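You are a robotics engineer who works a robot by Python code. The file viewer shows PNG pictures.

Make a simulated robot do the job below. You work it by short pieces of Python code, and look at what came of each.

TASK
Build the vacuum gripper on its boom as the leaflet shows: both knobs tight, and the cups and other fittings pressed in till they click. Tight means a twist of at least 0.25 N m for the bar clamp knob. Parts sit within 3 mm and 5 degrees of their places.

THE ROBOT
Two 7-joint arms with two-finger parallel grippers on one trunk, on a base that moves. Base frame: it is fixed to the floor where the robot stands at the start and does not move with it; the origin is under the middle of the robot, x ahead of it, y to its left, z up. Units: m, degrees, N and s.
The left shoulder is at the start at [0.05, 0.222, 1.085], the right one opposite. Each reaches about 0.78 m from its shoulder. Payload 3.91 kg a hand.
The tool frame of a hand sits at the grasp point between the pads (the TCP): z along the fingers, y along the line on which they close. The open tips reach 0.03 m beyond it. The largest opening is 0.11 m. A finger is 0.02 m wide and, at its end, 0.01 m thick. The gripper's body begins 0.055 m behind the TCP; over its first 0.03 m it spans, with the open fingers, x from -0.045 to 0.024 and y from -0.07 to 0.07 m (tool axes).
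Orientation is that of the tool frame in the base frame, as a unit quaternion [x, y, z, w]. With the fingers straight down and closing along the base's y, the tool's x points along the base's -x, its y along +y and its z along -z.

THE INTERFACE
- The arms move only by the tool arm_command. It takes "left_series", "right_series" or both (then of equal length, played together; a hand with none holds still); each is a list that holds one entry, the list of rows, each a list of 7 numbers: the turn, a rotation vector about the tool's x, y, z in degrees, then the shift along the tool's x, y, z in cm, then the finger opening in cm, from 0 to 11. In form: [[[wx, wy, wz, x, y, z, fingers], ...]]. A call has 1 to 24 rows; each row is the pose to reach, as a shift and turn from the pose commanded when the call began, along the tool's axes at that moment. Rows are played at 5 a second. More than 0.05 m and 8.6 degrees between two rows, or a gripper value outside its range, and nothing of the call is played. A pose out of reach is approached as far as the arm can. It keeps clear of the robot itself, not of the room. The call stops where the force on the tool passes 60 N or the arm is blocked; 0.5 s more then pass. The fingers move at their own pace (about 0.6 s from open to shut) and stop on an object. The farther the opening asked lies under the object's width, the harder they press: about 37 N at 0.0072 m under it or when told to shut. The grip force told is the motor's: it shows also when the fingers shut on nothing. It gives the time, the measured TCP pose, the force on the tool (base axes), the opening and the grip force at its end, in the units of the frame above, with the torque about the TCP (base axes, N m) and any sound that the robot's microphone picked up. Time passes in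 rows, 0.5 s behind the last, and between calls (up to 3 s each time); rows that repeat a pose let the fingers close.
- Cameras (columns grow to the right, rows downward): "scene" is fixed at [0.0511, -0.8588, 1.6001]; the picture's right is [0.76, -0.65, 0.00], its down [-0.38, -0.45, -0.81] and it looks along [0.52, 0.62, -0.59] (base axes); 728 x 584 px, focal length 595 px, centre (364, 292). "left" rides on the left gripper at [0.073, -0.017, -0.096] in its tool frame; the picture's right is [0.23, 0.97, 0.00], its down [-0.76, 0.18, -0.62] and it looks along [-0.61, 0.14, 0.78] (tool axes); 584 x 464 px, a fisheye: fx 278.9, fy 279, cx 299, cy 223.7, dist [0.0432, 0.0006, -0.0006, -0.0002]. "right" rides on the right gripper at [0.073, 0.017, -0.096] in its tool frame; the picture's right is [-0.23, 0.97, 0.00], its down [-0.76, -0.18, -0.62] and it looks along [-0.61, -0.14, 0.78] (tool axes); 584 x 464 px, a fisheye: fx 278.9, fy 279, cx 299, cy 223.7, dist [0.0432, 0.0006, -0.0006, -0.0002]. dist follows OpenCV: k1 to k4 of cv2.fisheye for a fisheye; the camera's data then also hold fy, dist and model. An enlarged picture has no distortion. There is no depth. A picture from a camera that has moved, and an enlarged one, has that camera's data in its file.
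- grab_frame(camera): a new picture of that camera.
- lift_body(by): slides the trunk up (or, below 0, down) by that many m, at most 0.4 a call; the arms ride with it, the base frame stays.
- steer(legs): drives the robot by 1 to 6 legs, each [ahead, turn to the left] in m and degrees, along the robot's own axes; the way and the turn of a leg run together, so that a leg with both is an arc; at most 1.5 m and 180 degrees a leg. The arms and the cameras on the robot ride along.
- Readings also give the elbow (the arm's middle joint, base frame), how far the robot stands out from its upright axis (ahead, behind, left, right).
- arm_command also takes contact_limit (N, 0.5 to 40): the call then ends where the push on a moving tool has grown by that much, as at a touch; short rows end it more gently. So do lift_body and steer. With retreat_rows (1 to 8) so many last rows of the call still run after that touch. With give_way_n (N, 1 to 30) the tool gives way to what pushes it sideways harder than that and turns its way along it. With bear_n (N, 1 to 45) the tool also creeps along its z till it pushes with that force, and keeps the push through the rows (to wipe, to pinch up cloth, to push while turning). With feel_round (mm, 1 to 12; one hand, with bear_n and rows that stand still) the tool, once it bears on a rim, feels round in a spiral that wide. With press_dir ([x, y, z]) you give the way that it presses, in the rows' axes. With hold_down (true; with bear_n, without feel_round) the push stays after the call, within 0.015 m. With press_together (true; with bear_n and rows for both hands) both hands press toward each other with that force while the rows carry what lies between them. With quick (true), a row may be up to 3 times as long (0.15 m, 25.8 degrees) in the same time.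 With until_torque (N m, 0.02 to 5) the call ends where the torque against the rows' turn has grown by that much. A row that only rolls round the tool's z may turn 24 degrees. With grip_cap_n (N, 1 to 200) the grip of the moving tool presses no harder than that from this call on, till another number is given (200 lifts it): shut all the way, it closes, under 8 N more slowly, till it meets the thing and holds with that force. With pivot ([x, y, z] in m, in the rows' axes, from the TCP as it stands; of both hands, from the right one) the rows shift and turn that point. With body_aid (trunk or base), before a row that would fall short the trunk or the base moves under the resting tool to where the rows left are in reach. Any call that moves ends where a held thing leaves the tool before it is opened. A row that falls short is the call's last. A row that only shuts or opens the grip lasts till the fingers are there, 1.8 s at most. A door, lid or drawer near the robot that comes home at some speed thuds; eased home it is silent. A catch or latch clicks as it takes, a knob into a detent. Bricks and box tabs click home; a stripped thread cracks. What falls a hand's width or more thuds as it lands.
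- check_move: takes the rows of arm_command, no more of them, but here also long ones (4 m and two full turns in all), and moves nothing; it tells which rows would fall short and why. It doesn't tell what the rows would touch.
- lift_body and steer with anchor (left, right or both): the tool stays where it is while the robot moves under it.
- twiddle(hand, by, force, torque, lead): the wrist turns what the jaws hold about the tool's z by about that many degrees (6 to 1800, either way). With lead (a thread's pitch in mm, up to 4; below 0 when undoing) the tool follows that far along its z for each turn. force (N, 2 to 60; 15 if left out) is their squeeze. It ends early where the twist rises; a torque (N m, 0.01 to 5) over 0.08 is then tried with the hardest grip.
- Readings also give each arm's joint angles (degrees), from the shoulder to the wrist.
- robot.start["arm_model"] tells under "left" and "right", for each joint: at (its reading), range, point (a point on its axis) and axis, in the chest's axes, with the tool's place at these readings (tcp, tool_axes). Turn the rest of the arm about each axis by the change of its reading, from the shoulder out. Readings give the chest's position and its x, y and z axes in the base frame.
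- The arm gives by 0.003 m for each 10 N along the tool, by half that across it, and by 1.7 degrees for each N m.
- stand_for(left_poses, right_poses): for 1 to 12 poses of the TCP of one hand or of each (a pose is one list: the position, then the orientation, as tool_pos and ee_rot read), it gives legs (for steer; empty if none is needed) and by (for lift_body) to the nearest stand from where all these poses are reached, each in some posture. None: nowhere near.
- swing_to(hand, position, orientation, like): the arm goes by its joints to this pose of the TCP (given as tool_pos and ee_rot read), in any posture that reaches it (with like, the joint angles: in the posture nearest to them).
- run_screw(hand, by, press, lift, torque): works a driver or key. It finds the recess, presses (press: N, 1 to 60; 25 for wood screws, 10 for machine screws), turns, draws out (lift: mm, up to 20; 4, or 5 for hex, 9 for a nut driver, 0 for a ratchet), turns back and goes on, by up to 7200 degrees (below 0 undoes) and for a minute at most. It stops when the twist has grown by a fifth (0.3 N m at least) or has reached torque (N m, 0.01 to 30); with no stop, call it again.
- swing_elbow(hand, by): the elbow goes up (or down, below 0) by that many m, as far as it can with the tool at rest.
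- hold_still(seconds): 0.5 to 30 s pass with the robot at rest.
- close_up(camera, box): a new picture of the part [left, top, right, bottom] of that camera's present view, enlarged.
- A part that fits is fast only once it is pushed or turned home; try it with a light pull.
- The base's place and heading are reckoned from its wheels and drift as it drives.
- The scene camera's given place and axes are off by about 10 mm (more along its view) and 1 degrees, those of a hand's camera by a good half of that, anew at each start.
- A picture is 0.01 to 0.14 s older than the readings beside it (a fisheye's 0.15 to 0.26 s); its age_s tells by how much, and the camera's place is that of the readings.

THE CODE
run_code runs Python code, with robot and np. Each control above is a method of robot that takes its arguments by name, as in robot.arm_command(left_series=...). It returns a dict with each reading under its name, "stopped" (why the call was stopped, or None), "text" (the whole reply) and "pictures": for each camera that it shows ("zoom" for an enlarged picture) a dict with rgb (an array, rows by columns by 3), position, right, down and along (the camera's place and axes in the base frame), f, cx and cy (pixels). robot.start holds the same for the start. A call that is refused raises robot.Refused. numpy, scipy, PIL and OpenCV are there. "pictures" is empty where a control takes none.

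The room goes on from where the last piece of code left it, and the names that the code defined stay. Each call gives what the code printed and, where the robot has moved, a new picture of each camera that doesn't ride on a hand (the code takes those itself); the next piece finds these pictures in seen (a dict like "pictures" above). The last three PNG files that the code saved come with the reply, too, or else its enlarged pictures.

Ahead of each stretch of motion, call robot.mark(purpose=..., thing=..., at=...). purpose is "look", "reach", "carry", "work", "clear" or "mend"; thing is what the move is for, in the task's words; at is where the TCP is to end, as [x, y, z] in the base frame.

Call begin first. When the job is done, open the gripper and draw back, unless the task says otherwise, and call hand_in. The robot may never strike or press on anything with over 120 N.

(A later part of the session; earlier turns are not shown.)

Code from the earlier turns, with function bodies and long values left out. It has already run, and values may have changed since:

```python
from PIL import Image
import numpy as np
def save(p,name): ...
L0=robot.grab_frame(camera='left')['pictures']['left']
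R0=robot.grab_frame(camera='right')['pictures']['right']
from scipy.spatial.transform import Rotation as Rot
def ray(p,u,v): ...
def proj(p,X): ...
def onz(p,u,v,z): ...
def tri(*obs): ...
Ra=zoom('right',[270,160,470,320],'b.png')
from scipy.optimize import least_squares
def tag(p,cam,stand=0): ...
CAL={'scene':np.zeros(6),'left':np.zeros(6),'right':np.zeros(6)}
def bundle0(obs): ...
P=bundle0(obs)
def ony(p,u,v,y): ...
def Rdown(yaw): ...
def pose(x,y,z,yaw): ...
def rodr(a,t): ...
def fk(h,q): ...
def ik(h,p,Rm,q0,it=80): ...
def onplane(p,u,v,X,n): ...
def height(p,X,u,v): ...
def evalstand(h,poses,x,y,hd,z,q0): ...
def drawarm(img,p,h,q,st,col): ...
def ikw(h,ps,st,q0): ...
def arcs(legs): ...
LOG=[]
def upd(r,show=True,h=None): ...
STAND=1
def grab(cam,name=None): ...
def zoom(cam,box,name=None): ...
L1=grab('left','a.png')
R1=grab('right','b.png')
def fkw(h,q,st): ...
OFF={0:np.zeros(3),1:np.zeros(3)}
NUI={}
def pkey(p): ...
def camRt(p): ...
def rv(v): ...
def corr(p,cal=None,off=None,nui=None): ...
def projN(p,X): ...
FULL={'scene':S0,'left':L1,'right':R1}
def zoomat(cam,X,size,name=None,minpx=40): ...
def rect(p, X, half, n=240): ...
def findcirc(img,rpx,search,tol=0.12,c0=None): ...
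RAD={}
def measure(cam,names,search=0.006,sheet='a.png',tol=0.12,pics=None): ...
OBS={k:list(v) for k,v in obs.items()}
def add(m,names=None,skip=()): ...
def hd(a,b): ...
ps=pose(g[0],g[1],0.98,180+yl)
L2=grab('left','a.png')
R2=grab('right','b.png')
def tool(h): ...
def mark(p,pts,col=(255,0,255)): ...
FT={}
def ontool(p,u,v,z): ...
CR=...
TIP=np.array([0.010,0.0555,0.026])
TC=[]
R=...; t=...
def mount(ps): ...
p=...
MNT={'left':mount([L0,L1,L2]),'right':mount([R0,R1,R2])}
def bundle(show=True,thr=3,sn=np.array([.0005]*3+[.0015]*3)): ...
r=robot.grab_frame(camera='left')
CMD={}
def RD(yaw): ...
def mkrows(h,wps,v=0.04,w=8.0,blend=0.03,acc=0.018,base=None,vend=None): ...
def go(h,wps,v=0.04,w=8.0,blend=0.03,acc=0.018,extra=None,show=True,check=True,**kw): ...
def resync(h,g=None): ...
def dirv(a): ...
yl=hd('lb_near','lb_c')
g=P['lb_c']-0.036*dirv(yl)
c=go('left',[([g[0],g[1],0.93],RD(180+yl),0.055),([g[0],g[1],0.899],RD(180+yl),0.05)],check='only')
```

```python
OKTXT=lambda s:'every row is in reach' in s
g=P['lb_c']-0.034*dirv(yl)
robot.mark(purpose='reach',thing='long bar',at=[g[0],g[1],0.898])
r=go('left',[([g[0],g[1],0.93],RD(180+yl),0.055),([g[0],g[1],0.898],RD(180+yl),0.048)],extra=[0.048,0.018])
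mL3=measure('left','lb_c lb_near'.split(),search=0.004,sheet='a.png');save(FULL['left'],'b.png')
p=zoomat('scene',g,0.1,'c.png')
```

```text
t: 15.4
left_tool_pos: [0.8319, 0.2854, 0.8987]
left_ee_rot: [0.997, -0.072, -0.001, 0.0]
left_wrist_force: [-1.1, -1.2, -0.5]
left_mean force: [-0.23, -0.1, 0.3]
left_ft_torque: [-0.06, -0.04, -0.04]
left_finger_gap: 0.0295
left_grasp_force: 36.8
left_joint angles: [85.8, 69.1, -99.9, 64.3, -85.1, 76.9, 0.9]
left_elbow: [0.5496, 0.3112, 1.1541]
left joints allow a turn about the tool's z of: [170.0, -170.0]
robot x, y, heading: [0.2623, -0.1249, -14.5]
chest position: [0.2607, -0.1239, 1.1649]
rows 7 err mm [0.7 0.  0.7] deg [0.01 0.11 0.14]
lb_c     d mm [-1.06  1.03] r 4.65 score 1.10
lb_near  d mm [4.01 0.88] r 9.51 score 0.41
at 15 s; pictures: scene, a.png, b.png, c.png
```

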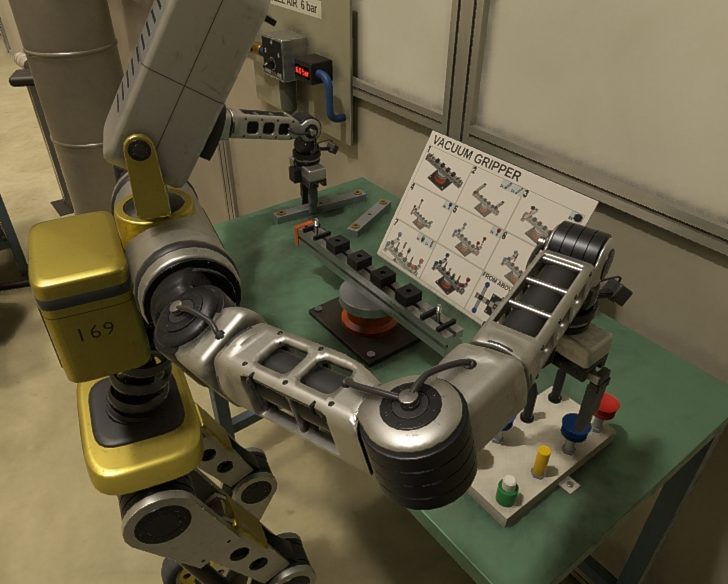

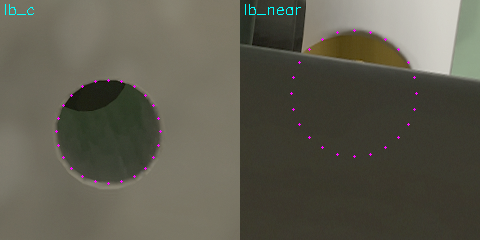

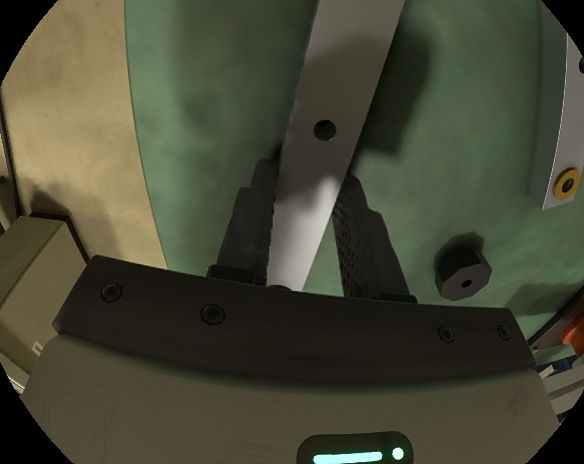

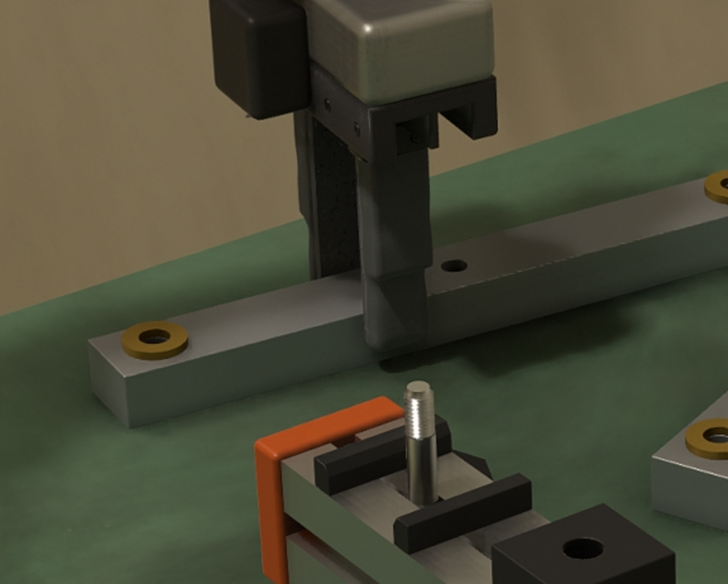

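```python
def intool(o,z):
    p=o[0];X=onz(corr(p),o[1],o[2],z);return Rot.from_quat(p['quat']).as_matrix().T@(X-p['tcp'])
HOLE=intool(mL3['lb_c'],P['lb_c'][2]);print('hole in tool',HOLE)
m=measure('left',['k2','sb_near'],search=0.003,sheet=None);add(m)
yb=hd('studB','studA')-90;print(yb)
tgt=P['studA']-0.033*dirv(yb)
robot.mark(purpose='carry',thing='long bar',at=[tgt[0],tgt[1],1.018])
t0=CMD['left'][0]
r=go('left',[(t0+[0,0,0.06],RD(180+yl),0.018),([0.70,0.16,1.065],RD(180+yb),0.018),([tgt[0]+0.001,tgt[1]+0.034,1.063],RD(180+yb),0.018)],blend=0.05)
t,R=tool('left');P['held']=t+R@HOLE;RAD['held']=0.0047
mL4=measure('left',['held','studA','s1','s2'],search=0.004,sheet='a.png');save(FULL['left'],'b.png')
P['heldN']=P['held']+R@[-0.1125,0,-0.003];P['heldF']=P['held']+R@[0.1125,0,-0.003];RAD['heldN']=RAD['heldF']=0.011
mS4=measure('scene',['held','heldN','heldF','studA'],search=0.005,sheet='c.png')
```

```text
hole in tool [ 0.0321 -0.0007  0.0134]
k2       d mm [-2.21 -0.39] r 4.33 score 1.35
sb_near  d mm [-1.97 -0.92] r 11.08 score 0.90
-2.190099261189232
t: 18.4
left_tool_pos: [0.6323, 0.0515, 1.063]
left_ee_rot: [1.0, -0.02, -0.001, 0.0]
left_wrist_force: [-0.5, 0.5, -3.7]
left_ft_torque: [0.0, 0.14, 0.01]
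left_finger_gap: 0.0295
left_grasp_force: 37.2
left_joint angles: [106.5, 71.5, -87.8, 130.2, -74.3, 100.1, 72.3]
left_elbow: [0.5403, 0.3204, 1.1984]
left joints allow a turn about the tool's z of: [240.0, -100.0]
robot x, y, heading: [0.2623, -0.1249, -14.5]
chest position: [0.2611, -0.1238, 1.1647]
rows 13 err mm [-0.2 -0.4  0. ] deg [ 0.    0.11 -0.1 ]
held     d mm [1.2  0.79] r 4.69 score 0.64
studA    d mm [-1.2  -2.09] r 2.98 score 0.69
s1       d mm [-1.28 -1.67] r 5.28 score 1.12
s2       d mm [-1.52 -1.79] r 5.23 score 1.16
held     d mm [0.89 0.11] r 4.57 score 0.75
heldN    d mm [0.99 0.65] r 10.98 score 0.80
heldF    d mm [1.15 0.3 ] r 11.00 score 0.72
studA    d mm [ 0.15 -0.28] r 2.90 score 0.31
at 18 s; pictures: scene, a.png, b.png, c.png
```

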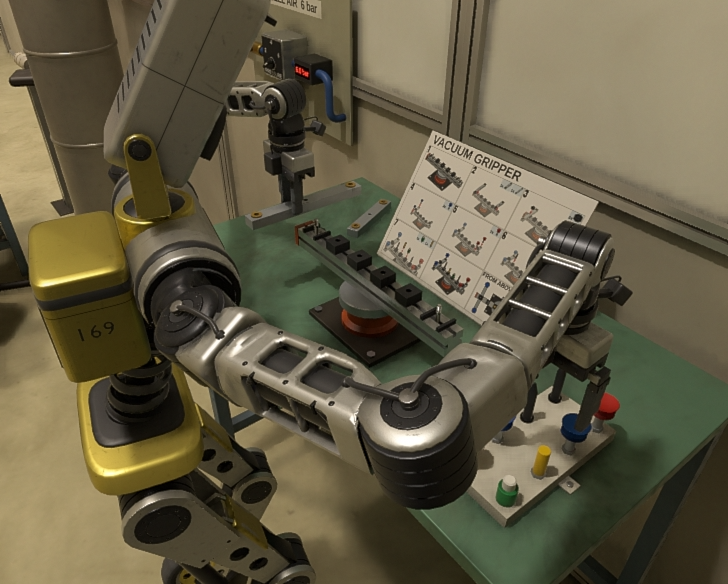

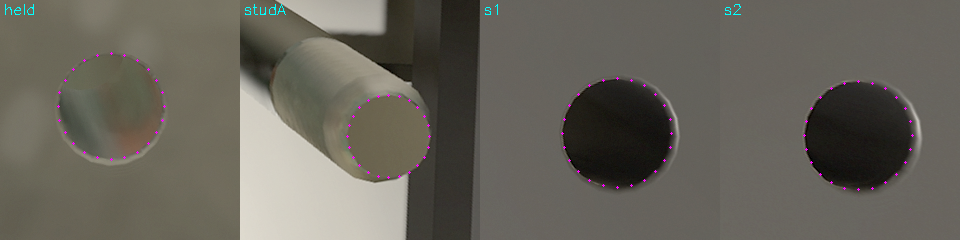

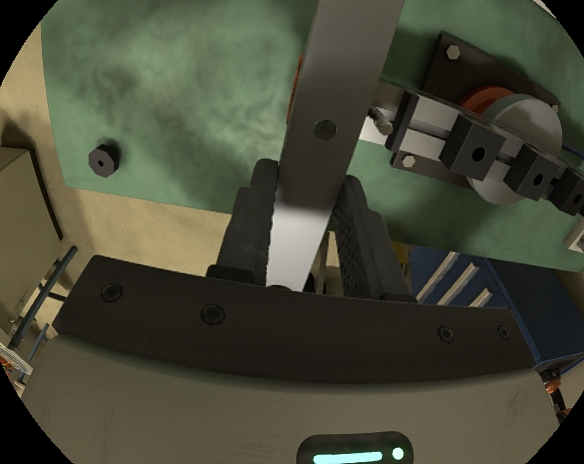

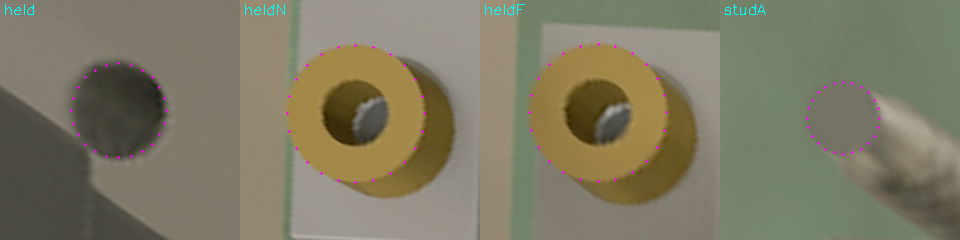

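```python
m=measure('left',['k1','s3'],search=0.004,sheet='a.png');add(m)
add(mL4);add(mS4,['held'])
bundle(['held','studA','s1','s2','studB','k2','k1','sb_c','sb_near'])
print(P['studA']-P['held'])
print('nui',NUI[pkey(FULL['left'])]*1000)
t,R,_=CMD['left'];Rc,tc=camRt(FULL['left']);print(R.T@(tc-t)*1000,Rot.from_matrix(R.T@Rc).as_euler('ZYX',degrees=True))
p=mL3['lb_c'][0];Rc,tc=camRt(p);R=RD(180+yl);print(R.T@(tc-t0)*1000,Rot.from_matrix(R.T@Rc).as_euler('ZYX',degrees=True))
Rc,tc=camRt(L2);R=Rot.from_quat(ps[3:]).as_matrix();print(R.T@(tc-ps[:3])*1000,Rot.from_matrix(R.T@Rc).as_euler('ZYX',degrees=True))
for k in ('held','studA'): print(k,onz(corr(mL4[k][0]),*mL4[k][1:],P[k][2]))
print('hole in cmd tool',CMD['left'][1].T@(P['held']-CMD['left'][0]))
```

```text
k1       d mm [-0.84 -2.81] r 4.27 score 1.43
s3       d mm [-1.54 -0.89] r 5.18 score 1.08
rms 0.6 outliers []
scene [-1.2 -0.8 -5.3  4.4  6.8 -4.2] +- [1.7 1.9 1.7 1.9 2.  1.9]
left [-3.9  2.1 -1.2 -3.4 -5.6 11.4] +- [0.2 1.  1.4 1.3 1.  1. ]
right [-0.7  1.6  7.5 -6.8 -3.3  5.3] +- [0.3 1.  1.4 1.8 1.6 1.2]
tip [10.062  57.284  26.8475] off {0: array([ 0.1, 10.1, 14.8]), 1: array([0., 0., 0.])} nui max 2.5
studA    [0.6641 0.0162 1.0215] [0.3 0.4 1.7] 4
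studB    [ 0.6505 -0.3441  1.0214] [0.4 0.3 1.7] 3
s1       [ 0.6612 -0.059   1.0071] [0.3 0.4 1.7] 4
s2       [ 0.6585 -0.1291  1.0071] [0.3 0.3 1.7] 5
sb_near  [0.8584 0.1284 0.8888] [0.5 0.4 1.7] 5
sb_c     [0.9257 0.1551 0.8857] [0.6 0.4 1.7] 4
k1       [0.5389 0.2914 0.8881] [0.5 0.6 1.7] 4
k2       [0.7706 0.1659 0.8882] [0.5 0.4 1.7] 4
held     [0.666  0.0531 1.0489] [0.4 0.4 1.7] 2
[-0.0019 -0.0369 -0.0274]
nui [-1.256  -0.1078 -0.8069  0.6879 -0.5033 -0.6657]
[ 71.7368 -17.0141 -95.4   ] [ 76.9735   0.0143 -38.66  ]
[ 71.7381 -17.2811 -96.8   ] [ 76.6981   0.0863 -38.7182]
[ 73.4039 -17.5186 -95.6   ] [ 76.9675   0.1192 -38.5773]
held [0.666  0.0531 1.0489]
studA [0.6641 0.0161 1.0215]
hole in cmd tool [ 0.0335 -0.0024  0.0141]
at 18 s; pictures: a.png
```

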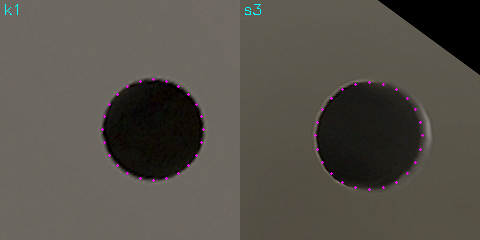

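```python
del OBS['held']
d=P['studA']-P['held'];d[2]=-0.005
t,R,g_=CMD['left'];HOLE=R.T@(P['held']-t)
r=go('left',[(t+d,R,g_)],v=0.02,acc=0.012)
P['held']=P['held']+d
mL5=measure('left',['held','s1','s2','k1'],search=0.004,sheet='a.png')
mS5=measure('scene',['held'],search=0.004,sheet=None);p=zoomat('scene',P['studA'],0.06,'b.png')
add(mL5);add(mS5);bundle(['held','studA']);print(P['studA']-P['held']);del OBS['held']
```

```text
t: 19.5
left_tool_pos: [0.6299, 0.013, 1.0583]
left_ee_rot: [1.0, -0.02, -0.001, 0.0]
left_wrist_force: [0.8, 0.1, -4.2]
left_ft_torque: [-0.02, 0.14, 0.0]
left_finger_gap: 0.0295
left_grasp_force: 37.4
left_joint angles: [105.0, 63.6, -87.9, 129.5, -74.7, 97.6, 79.1]
left_elbow: [0.569, 0.2937, 1.2044]
left joints allow a turn about the tool's z of: [250.0, -90.0]
robot x, y, heading: [0.2623, -0.1249, -14.5]
chest position: [0.261, -0.1238, 1.1647]
rows 4 err mm [-0.6 -2.   0.3] deg [ 0.    0.11 -0.1 ]
held     d mm [-0.09 -2.39] r 4.76 score 0.66
s1       d mm [-0.55 -1.01] r 5.47 score 1.08
s2       d mm [-0.58 -1.6 ] r 5.31 score 1.18
k1       d mm [-0.7  -0.01] r 4.27 score 1.38
held     d mm [ 0.46 -2.43] r 4.51 score 0.69
rms 0.58 outliers []
scene [-1.4 -1.2 -5.2  4.2  6.9 -4.1] +- [1.6 1.9 1.7 1.9 2.  1.9]
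left [-3.9  2.1 -1.2 -3.5 -5.5 11.4] +- [0.2 1.  1.4 1.3 0.9 1. ]
right [-0.7  1.5  7.4 -7.1 -3.2  5.4] +- [0.3 1.  1.4 1.8 1.6 1.2]
tip [10.07   57.3249 26.8799] off {0: array([ 0.2, 10. , 15. ]), 1: array([0., 0., 0.])} nui max 2.5
studA    [0.664  0.0161 1.0217] [0.3 0.3 1.7] 4
held     [0.6645 0.0141 1.0439] [0.4 0.4 1.7] 2
[-0.0005  0.0019 -0.0222]
at 20 s; pictures: scene, a.png, b.png
```

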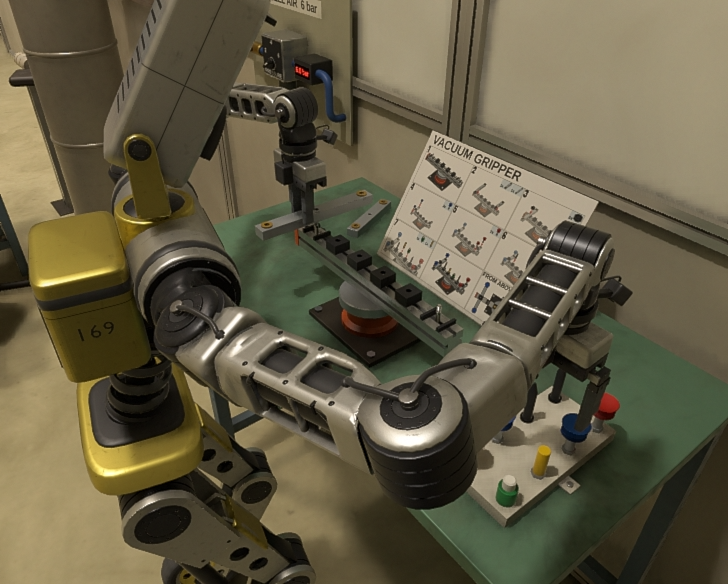

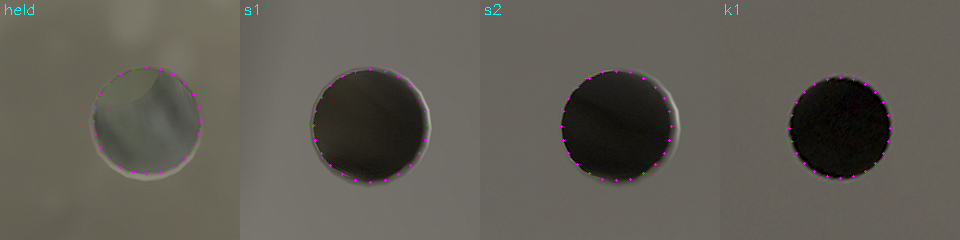

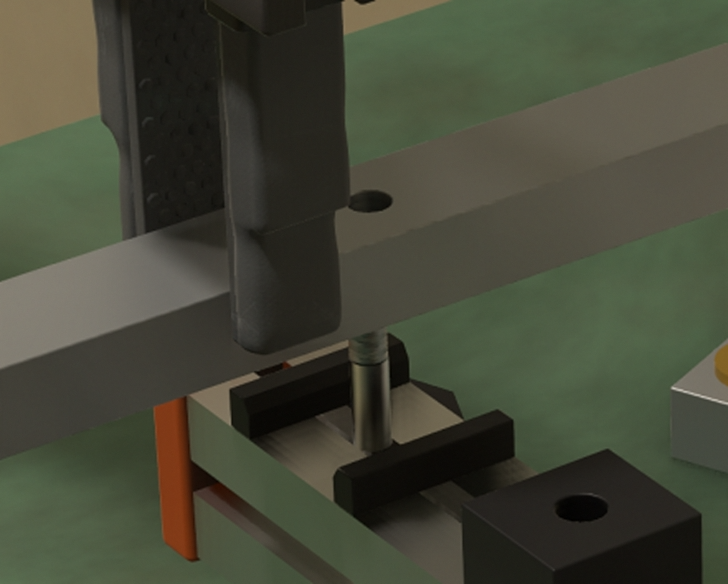

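```python
t,R,g_=CMD['left']
r=go('left',[(t+[-0.0004,0.0018,-0.002],R,g_),(t+[-0.0004,0.0018,-0.0395],R,g_)],v=0.004,acc=0.003,blend=0.001,contact_limit=7)
p=zoomat('scene',P['studA'],0.06,'a.png');FULL['left']=grab('left','b.png')
```

```text
t: 22.8
left_tool_pos: [0.6317, 0.0175, 1.0205]
left_ee_rot: [1.0, -0.02, -0.001, 0.0]
left_wrist_force: [0.2, 0.3, -2.8]
left_ft_torque: [0.0, 0.08, 0.03]
left_finger_gap: 0.0295
left_grasp_force: 37.4
left_joint angles: [99.9, 65.2, -90.5, 131.5, -81.2, 93.6, 78.6]
left_elbow: [0.566, 0.2985, 1.1906]
left joints allow a turn about the tool's z of: [250.0, -90.0]
robot x, y, heading: [0.2623, -0.1249, -14.5]
chest position: [0.2609, -0.1238, 1.1647]
stopped in row 12 (left hand): the force on the tool changed by as much as was asked; the commanded pose now lies on the row's line, as far along as the tool got
at 23 s; pictures: scene, a.png, b.png
```

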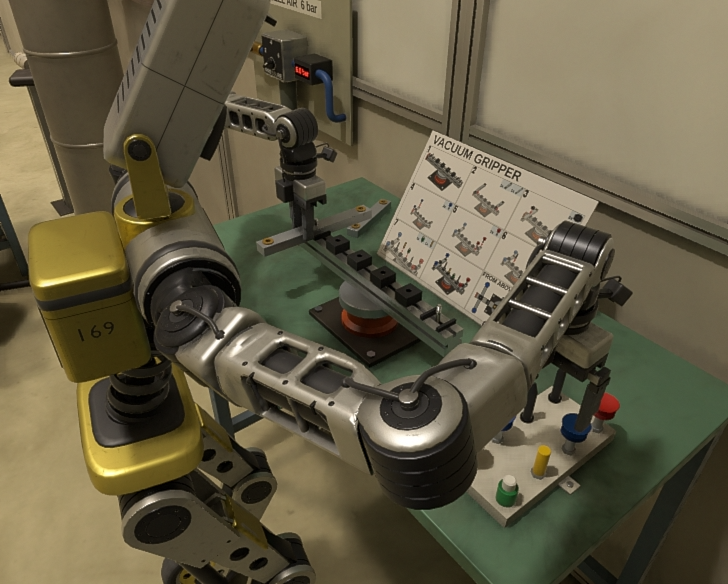

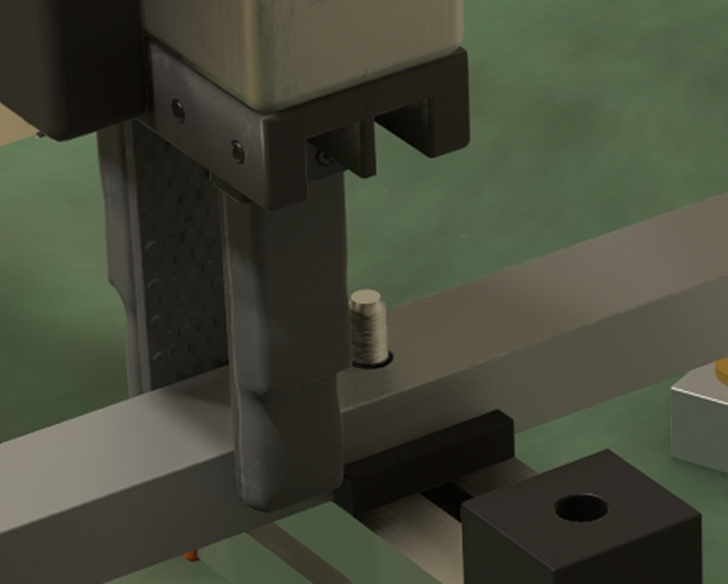

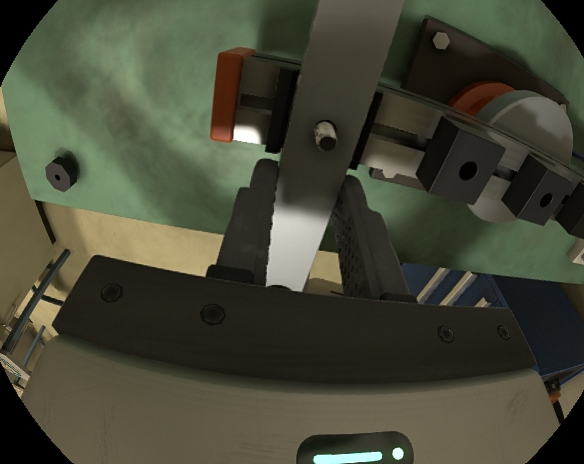

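```python
m=measure('left',['studA','s1','s2'],search=0.003,sheet=None);add(m)
t,R,g_=CMD['left']
robot.mark(purpose='clear',thing='long bar',at=list(t+[0,0,0.05]))
rows=[[0,0,0,0,0,0,5.0],[0,0,0,0,0,-1.0,5.0],[0,0,0,0,0,-3.0,5.0],[0,0,0,0,0,-5.0,5.0]]
upd(robot.arm_command(left_series=[rows]),h='left');resync('left',0.05)
ys=hd('sb_near','sb_c');g=P['sb_c']-0.035*dirv(ys);print(ys,g)
robot.mark(purpose='reach',thing='short bar',at=[g[0],g[1],0.899])
r=go('left',[([0.80,0.12,1.06],RD(180+ys-8),0.05),([g[0],g[1],0.99],RD(180+ys),0.05),([g[0],g[1],0.93],RD(180+ys),0.05)],blend=0.05)
m=measure('left',['sb_c','sb_near','k2'],search=0.003,sheet='a.png');add(m);save(FULL['left'],'b.png')
```

```text
studA    d mm [1.14 1.45] r 3.01 score 1.32
s1       d mm [1.13 1.32] r 5.31 score 1.11
s2       d mm [1.12 1.09] r 5.34 score 1.09
t: 24.3
left_tool_pos: [0.63, 0.0155, 1.072]
left_ee_rot: [1.0, -0.02, -0.001, 0.0]
left_wrist_force: [0.4, 0.3, 0.6]
left_ft_torque: [-0.01, 0.02, 0.02]
left_finger_gap: 0.0494
left_grasp_force: 0.1
left_joint angles: [105.3, 63.5, -85.3, 128.7, -72.9, 99.9, 79.0]
left_elbow: [0.5685, 0.2947, 1.2086]
left joints allow a turn about the tool's z of: [250.0, -90.0]
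robot x, y, heading: [0.2623, -0.1249, -14.5]
chest position: [0.2609, -0.1238, 1.1647]
21.65611095558957 [0.8932 0.1421 0.8858]
t: 27.0
left_tool_pos: [0.8932, 0.145, 0.9286]
left_ee_rot: [0.982, 0.187, 0.002, 0.002]
left_wrist_force: [-0.5, 0.0, -0.4]
left_ft_torque: [0.0, 0.0, 0.02]
left_finger_gap: 0.0494
left_grasp_force: 0.1
left_joint angles: [86.9, 49.2, -93.9, 56.5, -88.1, 83.4, 43.1]
left_elbow: [0.6202, 0.2352, 1.1513]
left joints allow a turn about the tool's z of: [210.0, -130.0]
robot x, y, heading: [0.2623, -0.1249, -14.5]
chest position: [0.2611, -0.1242, 1.163]
rows 12 err mm [ 0.   2.9 -1.4] deg [-0.18 -0.27 -0.09]
sb_c     d mm [0.75 1.39] r 4.58 score 1.11
sb_near  d mm [1.78 2.22] r 10.84 score 1.19
k2       d mm [-2.81 -1.76] r 4.24 score 0.16
at 27 s; pictures: scene, a.png, b.png
```

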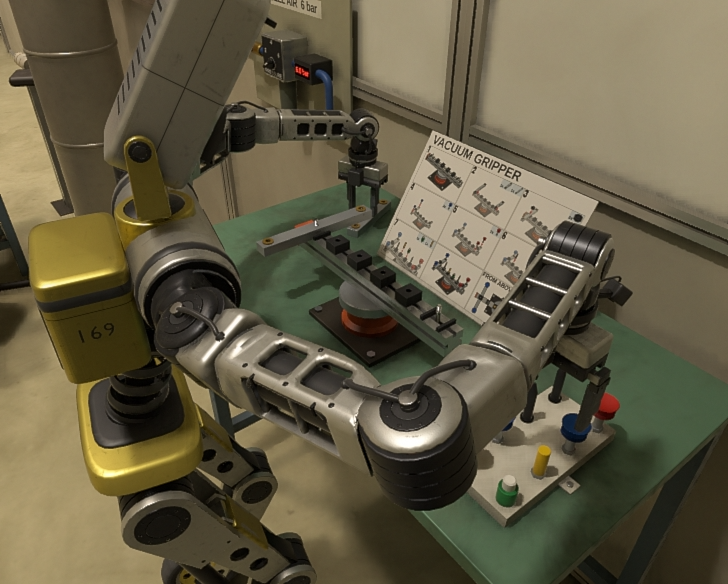

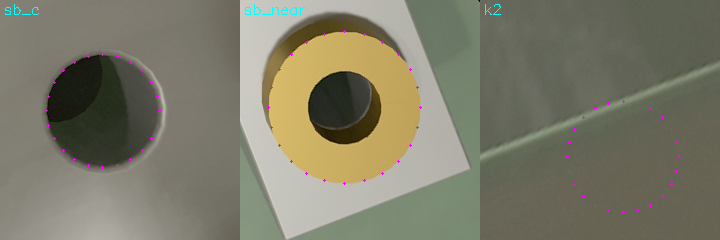

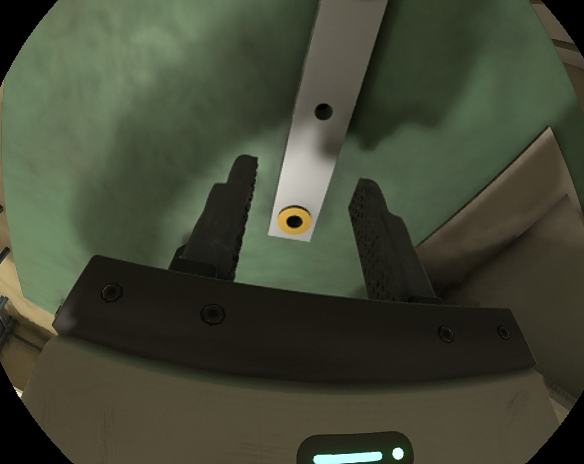

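```python
OBS['k2']=OBS['k2'][:-1]
MNT={'left':(Rot.from_euler('ZYX',[76.83,0,-38.58],degrees=True).as_matrix(),np.array([0.0729,-0.0171,-0.0957])),
     'right':(Rot.from_euler('ZYX',[103.17,0,-38.58],degrees=True).as_matrix(),np.array([0.0729,0.0171,-0.0957]))}
SN=np.array([.0008]*3+[.0015]*3)
_b=bundle
def bundle(show=False,thr=3): return _b(show,thr,SN)
def mnt(h):
    R,t=MNT[h];return R@rv(CAL[h][3:]),t+R@CAL[h][:3]
def truepose(p):
    c=corr(p);Rm,tm=mnt(p['cam']);R=c['_R']@Rm.T;return c['position']-R@tm,R
def toolpt(o,z):
    p,u,v=o;q=dict(p);q['right'],q['down'],q['along']=np.eye(3);Rm,tm=mnt(p['cam']);d=Rm@ray(q,u,v)[1]
    return tm+d*(z-tm[2])/d[2]
bundle(['sb_c','sb_near','studA','studB','k1','k2'])
tt,RR=truepose(FULL['left']);print('true',tt,'read',tool('left')[0],'cmd',CMD['left'][0])
print('long bar hole in tool',toolpt(mL4['held'],0.014),toolpt(mL3['lb_c'],0.014))
print('short bar in tool',RR.T@(P['sb_c']-tt),RR.T@(P['sb_near']-tt))
for o in (mL4['held'],mL5['held']): print(truepose(o[0])[0],o[0]['tcp'])
ys=hd('sb_near','sb_c');g=P['sb_c']-0.034*dirv(ys);g[2]=P['sb_c'][2]+0.0135
t,R,g_=CMD['left']
r=go('left',[(t+(g-tt),RD(180+ys),0.048)],extra=[0.018],acc=0.012)
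mL6=measure('left',['sb_c'],search=0.004,sheet='a.png');save(FULL['left'],'b.png')
print(toolpt(mL6['sb_c'],0.0135))
```

```text
rms 0.55 outliers []
scene [-0.9 -1.9 -4.2  3.2  6.1 -3.6] +- [1.9 2.  2.  1.9 2.1 2. ]
left [-3.1  2.3 -0.3 -2.1 -5.8 10.7] +- [0.2 1.  1.4 1.4 1.  1. ]
right [-0.6  1.1  8.2 -6.5 -3.3  5.2] +- [0.3 1.  1.4 2.  1.7 1.2]
tip [ 9.9996 56.9392 26.52  ] off {0: array([ 0.4,  9.4, 14.7]), 1: array([0., 0., 0.])} nui max 2.5
studA    [0.6641 0.016  1.0209] [0.4 0.4 1.7] 5
studB    [ 0.6506 -0.3442  1.0208] [0.5 0.4 1.7] 3
sb_near  [0.8581 0.1281 0.8877] [0.6 0.4 1.8] 6
sb_c     [0.9254 0.1546 0.8847] [0.6 0.5 1.8] 5
k1       [0.5389 0.291  0.8875] [0.6 0.6 1.8] 5
k2       [0.7705 0.1655 0.8872] [0.5 0.4 1.8] 4
true [0.8933 0.1443 0.931 ] read [0.8932 0.145  0.9286] cmd [0.8932 0.1421 0.93  ]
long bar hole in tool [ 0.0344 -0.0003  0.014 ] [ 0.0343 -0.0004  0.014 ]
short bar in tool [0.0336 0.0019 0.0463] [-0.0386  0.0018  0.0433]
[0.6319 0.0542 1.0634] [0.6323 0.0515 1.063 ]
[0.6301 0.0151 1.0571] [0.6299 0.013  1.0583]
t: 28.6
left_tool_pos: [0.8936, 0.1421, 0.8969]
left_ee_rot: [0.982, 0.187, 0.002, 0.002]
left_wrist_force: [-0.1, -1.3, 0.4]
left_ft_torque: [0.0, -0.1, -0.02]
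left_finger_gap: 0.0294
left_grasp_force: 37.1
left_joint angles: [83.2, 48.0, -94.1, 55.0, -88.3, 79.7, 42.9]
left_elbow: [0.6218, 0.2296, 1.1386]
left joints allow a turn about the tool's z of: [210.0, -130.0]
robot x, y, heading: [0.2623, -0.1249, -14.5]
chest position: [0.2612, -0.1241, 1.1629]
rows 5 err mm [-0.   2.1 -0.3] deg [-0.18 -0.27  0.06]
sb_c     d mm [-0.07 -0.7 ] r 4.71 score 1.11
[ 0.0335 -0.0001  0.0135]
at 29 s; pictures: scene, a.png, b.png
```

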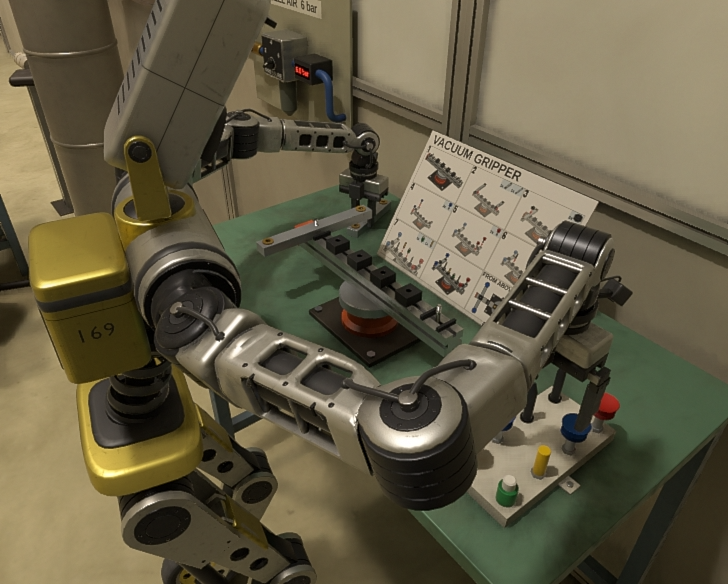

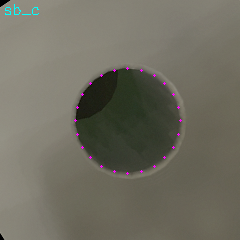

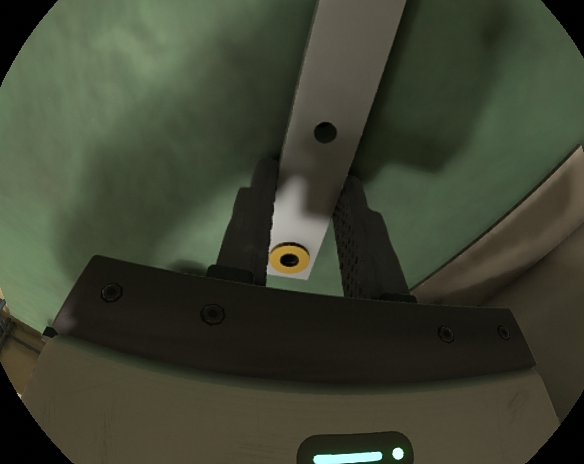

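```python
HOLE=toolpt(mL6['sb_c'],0.0135)
def sync_true(h,p=None):
    tt,RR=truepose(FULL[h] if p is None else p);CMD[h]=(tt,CMD[h][1],CMD[h][2])
CMD['left']=(g.copy(),CMD['left'][1],CMD['left'][2])
tgt=P['studB']-HOLE[0]*dirv(yb)
robot.mark(purpose='carry',thing='short bar',at=[tgt[0],tgt[1],1.019])
t0=CMD['left'][0]
r=go('left',[(t0+[0,0,0.10],RD(180+ys),0.018),([0.77,0.09,1.09],RD(180+10),0.018),([0.65,-0.12,1.085],RD(180+yb),0.018),([tgt[0]+0.001,tgt[1]+0.032,1.060],RD(180+yb),0.018)],blend=0.07,v=0.045)
t,R=tool('left');P['held']=t+R@HOLE
mL7=measure('left',['held','studB','s4','s3'],search=0.004,sheet='a.png');save(FULL['left'],'b.png')
mS7=measure('scene',['held'],search=0.005,sheet='c.png')
print(toolpt(mL7['held'],0.0135))
```

```text
t: 30.0
left_tool_pos: [0.8591, 0.1268, 1.0198]
left_ee_rot: [0.987, 0.16, 0.002, 0.002]
left_wrist_force: [-1.2, 0.7, -0.7]
left_ft_torque: [0.02, 0.0, 0.01]
left_finger_gap: 0.018
left_grasp_force: 0.1
left_joint angles: [96.7, 55.1, -92.3, 71.8, -87.3, 93.9, 49.5]
left_elbow: [0.6007, 0.2565, 1.1866]
left joints allow a turn about the tool's z of: [220.0, -120.0]
robot x, y, heading: [0.2623, -0.1249, -14.5]
chest position: [0.2607, -0.1241, 1.1665]
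stopped in row 5 (left hand): the held thing left the tool; the commanded pose is now the measured one
held     d mm [-1.31  2.84] r 4.48 score 0.28
studB    d mm [-3.58  0.06] r 3.13 score 0.07
s4       d mm [2.85 2.09] r 5.43 score 0.07
s3       d mm [-0.82  3.84] r 5.98 score 0.07
held     d mm [3.98 1.83] r 4.18 score 0.22
[ 0.0347 -0.0025  0.0135]
at 30 s; pictures: scene, a.png, b.png, c.png
```

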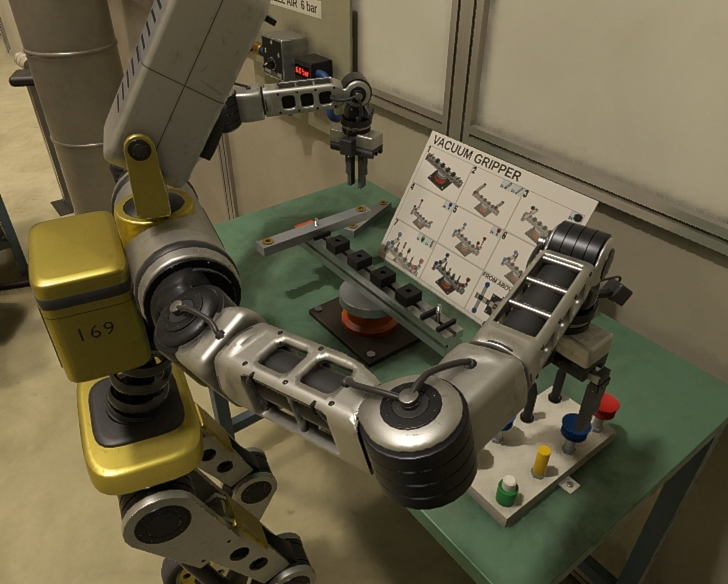

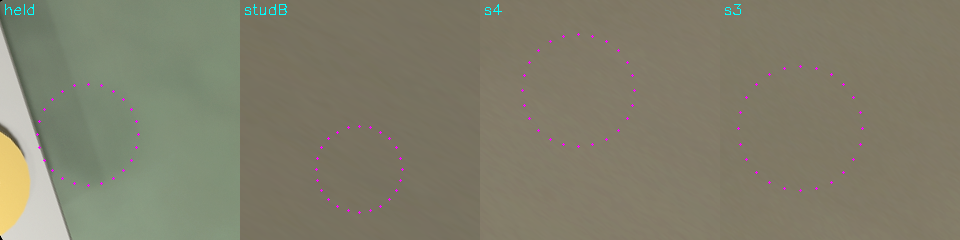

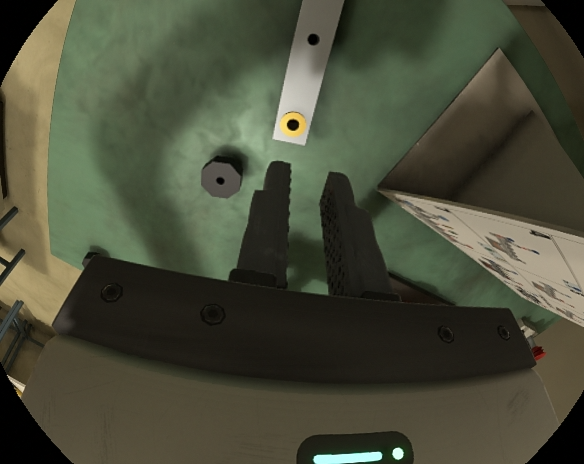

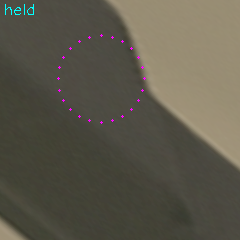

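```python
print(LOG[-1])
m=measure('left',['sb_c','sb_near','k2'],search=0.008,sheet='a.png')
m2=measure('scene',['sb_near','sb_far','sb_c'],search=0.008,sheet='b.png')
p=zoomat('scene',P['sb_c'],0.12,'c.png')
print(truepose(mL6['sb_c'][0])[0])
```

```text
t: 30.0
left_tool_pos: [0.8591, 0.1268, 1.0198]
left_ee_rot: [0.987, 0.16, 0.002, 0.002]
left_wrist_force: [-1.2, 0.7, -0.7]
left_ft_torque: [0.02, 0.0, 0.01]
left_finger_gap: 0.018
left_grasp_force: 0.1
left_joint angles: [96.7, 55.1, -92.3, 71.8, -87.3, 93.9, 49.5]
left_elbow: [0.6007, 0.2565, 1.1866]
right_tool_pos: [0.5803, -0.5894, 1.0697]
right_ee_rot: [1.0, 0.002, -0.001, 0.0]
right_wrist_force: [-1.0, 0.0, 0.3]
right_ft_torque: [0.03, -0.03, 0.0]
right_finger_gap: 0.11
right_grasp_force: 0.0
right_joint angles: [117.5, 68.2, -106.8, 97.7, -79.0, 97.5, 14.2]
right_elbow: [0.3015, -0.6384, 1.2198]
left joints allow a turn about the tool's z of: [220.0, -120.0]
trunk travel left (down, up): [-0.407, 0.075]
robot x, y, heading: [0.2623, -0.1249, -14.5]
stands out: [0.594, 0.293, 0.514, 0.555]
chest position: [0.2607, -0.1241, 1.1665]
chest axes: [[0.9688, -0.248, -0.0002], [0.248, 0.9688, 0.0], [0.0002, 0.0, 1.0]]
stopped in row 5 (left hand): the held thing left the tool; the commanded pose is now the measured one
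sb_c     d mm [-6.22 -0.39] r 4.67 score 1.30
sb_near  d mm [-7.81  3.76] r 11.04 score 1.21
k2       d mm [-2.88 -0.76] r 4.32 score 1.62
sb_near  d mm [-7.6  1.3] r 11.56 score 0.48
sb_far   d mm [-2.52 -3.24] r 11.02 score 0.66
sb_c     d mm [ 4.8 -7.8] r 4.41 score 0.19
[0.8941 0.1415 0.8979]
at 30 s; pictures: a.png, b.png, c.png
```

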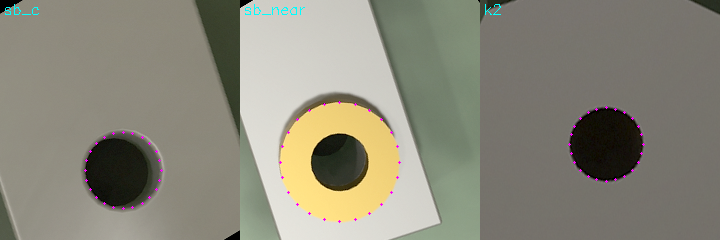

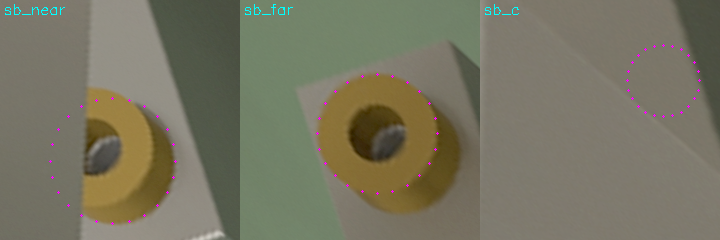

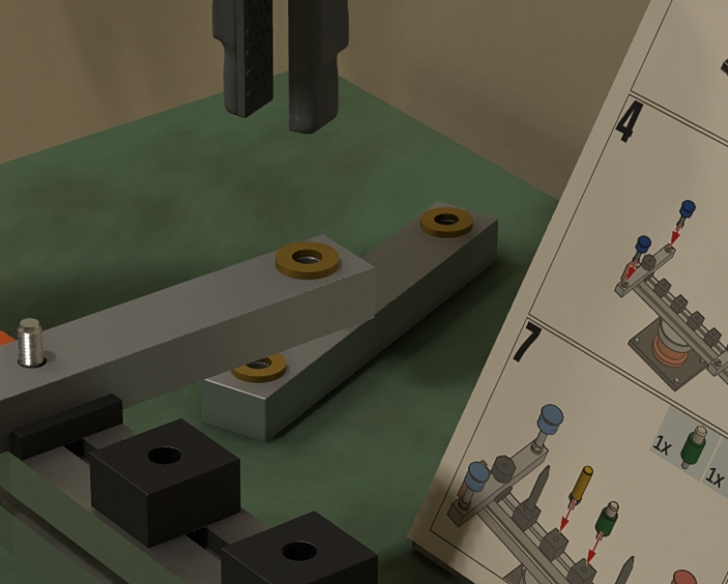

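```python
for a,b in (('sb2_c','sb_c'),('sb2_near','sb_near')):
    P[a]=P[b].copy();RAD[a]=RAD[b]
add(m,['k2']);bundle()
for a,b in (('sb2_c','sb_c'),('sb2_near','sb_near')): P[a]=onz(corr(m[b][0]),*m[b][1:],P[b][2])
ys=hd('sb2_near','sb2_c');g=P['sb2_c']-0.033*dirv(ys);g[2]=P['sb_c'][2]+0.0125;print(ys,g)
_mk=mkrows
def mkrows(*a,**k):
    rows,end=_mk(*a,**k);return [r[:6]+[round(r[6],2)] for r in rows],end
sync_true('left')
robot.mark(purpose='mend',thing='short bar',at=list(g))
r=go('left',[(g+[0,0,0.05],RD(180+ys),0.05),(g,RD(180+ys),0.05)],extra=[0.0],acc=0.015)
mL6=measure('left',['sb2_c','sb2_near'],search=0.004,sheet='a.png');print(toolpt(mL6['sb2_c'],0.0125),toolpt(mL6['sb2_near'],0.0095))
robot.mark(purpose='carry',thing='short bar',at=[tgt[0],tgt[1],1.019])
r=go('left',[(g+[0,0,0.015],RD(180+ys),0.0)],acc=0.006)
P['held']=P['sb2_c']+[0,0,0.015];P['heldN']=P['sb2_near']+[0,0,0.015]
mm=measure('left',['held','heldN'],search=0.004,sheet='b.png');print(toolpt(mm['held'],0.0125),toolpt(mm['heldN'],0.0095))
p=zoomat('scene',P['held'],0.1,'c.png')
```

```text
rms 0.55 outliers []
scene [-0.9 -1.8 -4.   3.3  6.  -3.6] +- [1.9 2.  2.  1.9 2.1 2. ]
left [-3.1  2.3 -0.3 -2.  -5.7 10.7] +- [0.2 1.  1.4 1.4 1.  1. ]
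right [-0.6  1.   8.2 -6.5 -3.2  5.2] +- [0.3 1.  1.4 2.  1.7 1.2]
tip [10.0033 56.9619 26.5648] off {0: array([ 0.4,  9.4, 14.7]), 1: array([0., 0., 0.])} nui max 2.5
17.974576229023896 [0.8894 0.1447 0.8975]
t: 32.8
left_tool_pos: [0.8889, 0.1459, 0.8989]
left_ee_rot: [0.988, 0.156, 0.0, 0.0]
left_wrist_force: [0.5, 0.1, 0.3]
left_ft_torque: [-0.03, -0.02, -0.04]
left_finger_gap: 0.0296
left_grasp_force: 36.7
left_joint angles: [82.9, 49.2, -93.7, 56.8, -88.9, 79.8, 40.0]
left_elbow: [0.6168, 0.2353, 1.1391]
left joints allow a turn about the tool's z of: [210.0, -130.0]
robot x, y, heading: [0.2623, -0.1249, -14.5]
chest position: [0.2605, -0.1241, 1.1664]
rows 8 err mm [-0.5  1.2  1.4] deg [ 0.    0.   -0.03]
sb2_c    d mm [-0.65  1.32] r 4.65 score 1.12
sb2_near d mm [-1.41  1.28] r 11.05 score 1.18
[ 0.0343 -0.0006  0.0125] [-0.0379 -0.0006  0.0095]
t: 33.7
left_tool_pos: [0.8879, 0.1457, 0.9123]
left_ee_rot: [0.988, 0.156, -0.002, 0.0]
left_wrist_force: [0.3, -0.6, -3.7]
left_ft_torque: [-0.06, 0.09, -0.02]
left_finger_gap: 0.0296
left_grasp_force: 37.0
left_joint angles: [84.4, 49.6, -93.4, 57.5, -88.9, 81.8, 40.3]
left_elbow: [0.6176, 0.238, 1.1445]
left joints allow a turn about the tool's z of: [210.0, -130.0]
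robot x, y, heading: [0.2623, -0.1249, -14.5]
chest position: [0.2607, -0.124, 1.1664]
rows 4 err mm [-1.5  1.  -0.2] deg [-0.04  0.23 -0.03]
held     d mm [0.61 2.23] r 4.57 score 1.07
heldN    d mm [0.96 2.43] r 10.89 score 1.17
[ 0.0344 -0.0006  0.0125] [-0.0379 -0.0006  0.0095]
at 34 s; pictures: scene, a.png, b.png, c.png
```

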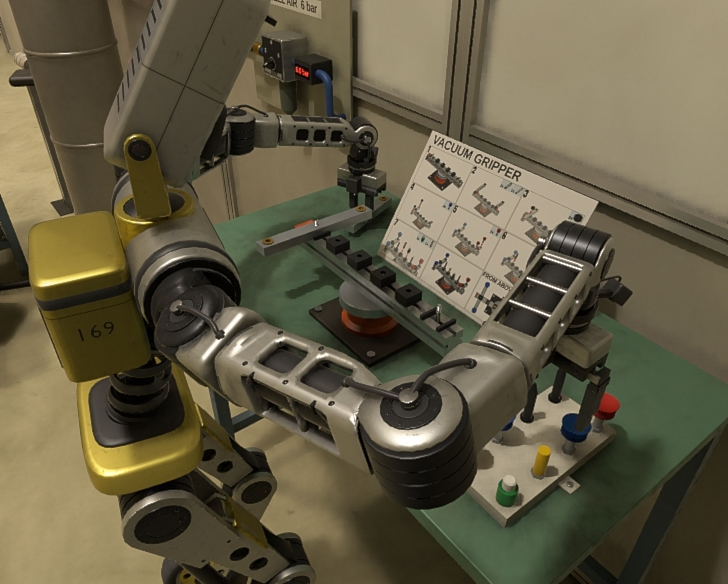

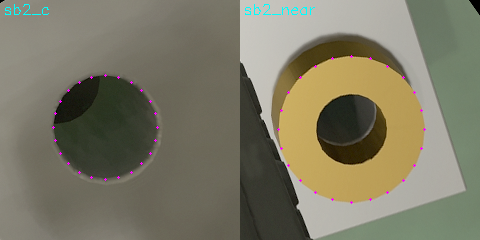

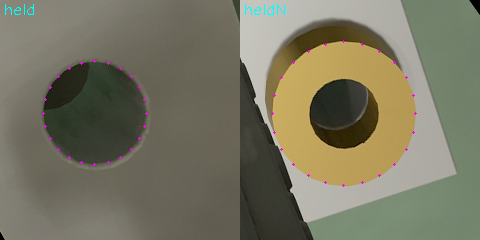

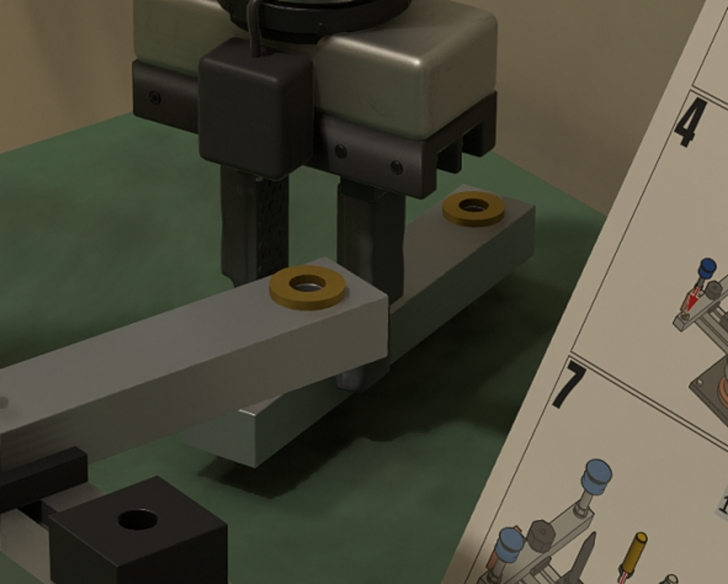

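```python
HOLE=toolpt(mm['held'],0.013)
tgt=P['studB']-HOLE[0]*dirv(yb)
t0=CMD['left'][0]
r=go('left',[(t0+[0,0,0.085],RD(180+ys),0.0),([0.77,0.09,1.085],RD(180+10),0.0),([0.65,-0.12,1.08],RD(180+yb),0.0),([tgt[0]+0.001,tgt[1]+0.031,1.060],RD(180+yb),0.0)],blend=0.07,v=0.035,acc=0.01)
if not r['stopped']:
    t,R=tool('left');P['held']=t+R@HOLE
    mL7=measure('left',['held','studB','s4','s3'],search=0.004,sheet='a.png');save(FULL['left'],'b.png')
    mS7=measure('scene',['held'],search=0.005,sheet='c.png')
    print(toolpt(mL7['held'],0.013))
```

```text
t: 39.0
left_tool_pos: [0.6184, -0.3123, 1.0598]
left_ee_rot: [1.0, -0.02, -0.003, 0.001]
left_wrist_force: [0.6, -0.1, -2.9]
left_ft_torque: [0.0, 0.09, 0.03]
left_finger_gap: 0.0296
left_grasp_force: 37.0
left_joint angles: [102.5, -2.4, -88.3, 80.1, -77.7, 93.1, 95.1]
left_elbow: [0.6356, -0.0244, 1.2281]
left joints allow a turn about the tool's z of: [260.0, -80.0]
robot x, y, heading: [0.2623, -0.1249, -14.5]
chest position: [0.2607, -0.1241, 1.1665]
rows 24 err mm [ 1.  -0.4 -0.2] deg [-0.11  0.35 -0.1 ]
held     d mm [-0.1   1.34] r 4.72 score 0.71
studB    d mm [0.49 1.86] r 3.00 score 0.61
s4       d mm [0.27 2.1 ] r 5.72 score 1.08
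s3       d mm [0.17 2.52] r 5.63 score 1.10
held     d mm [3.66 1.72] r 4.27 score 0.19
[ 0.0342 -0.0005  0.013 ]
at 39 s; pictures: scene, a.png, b.png, c.png
```

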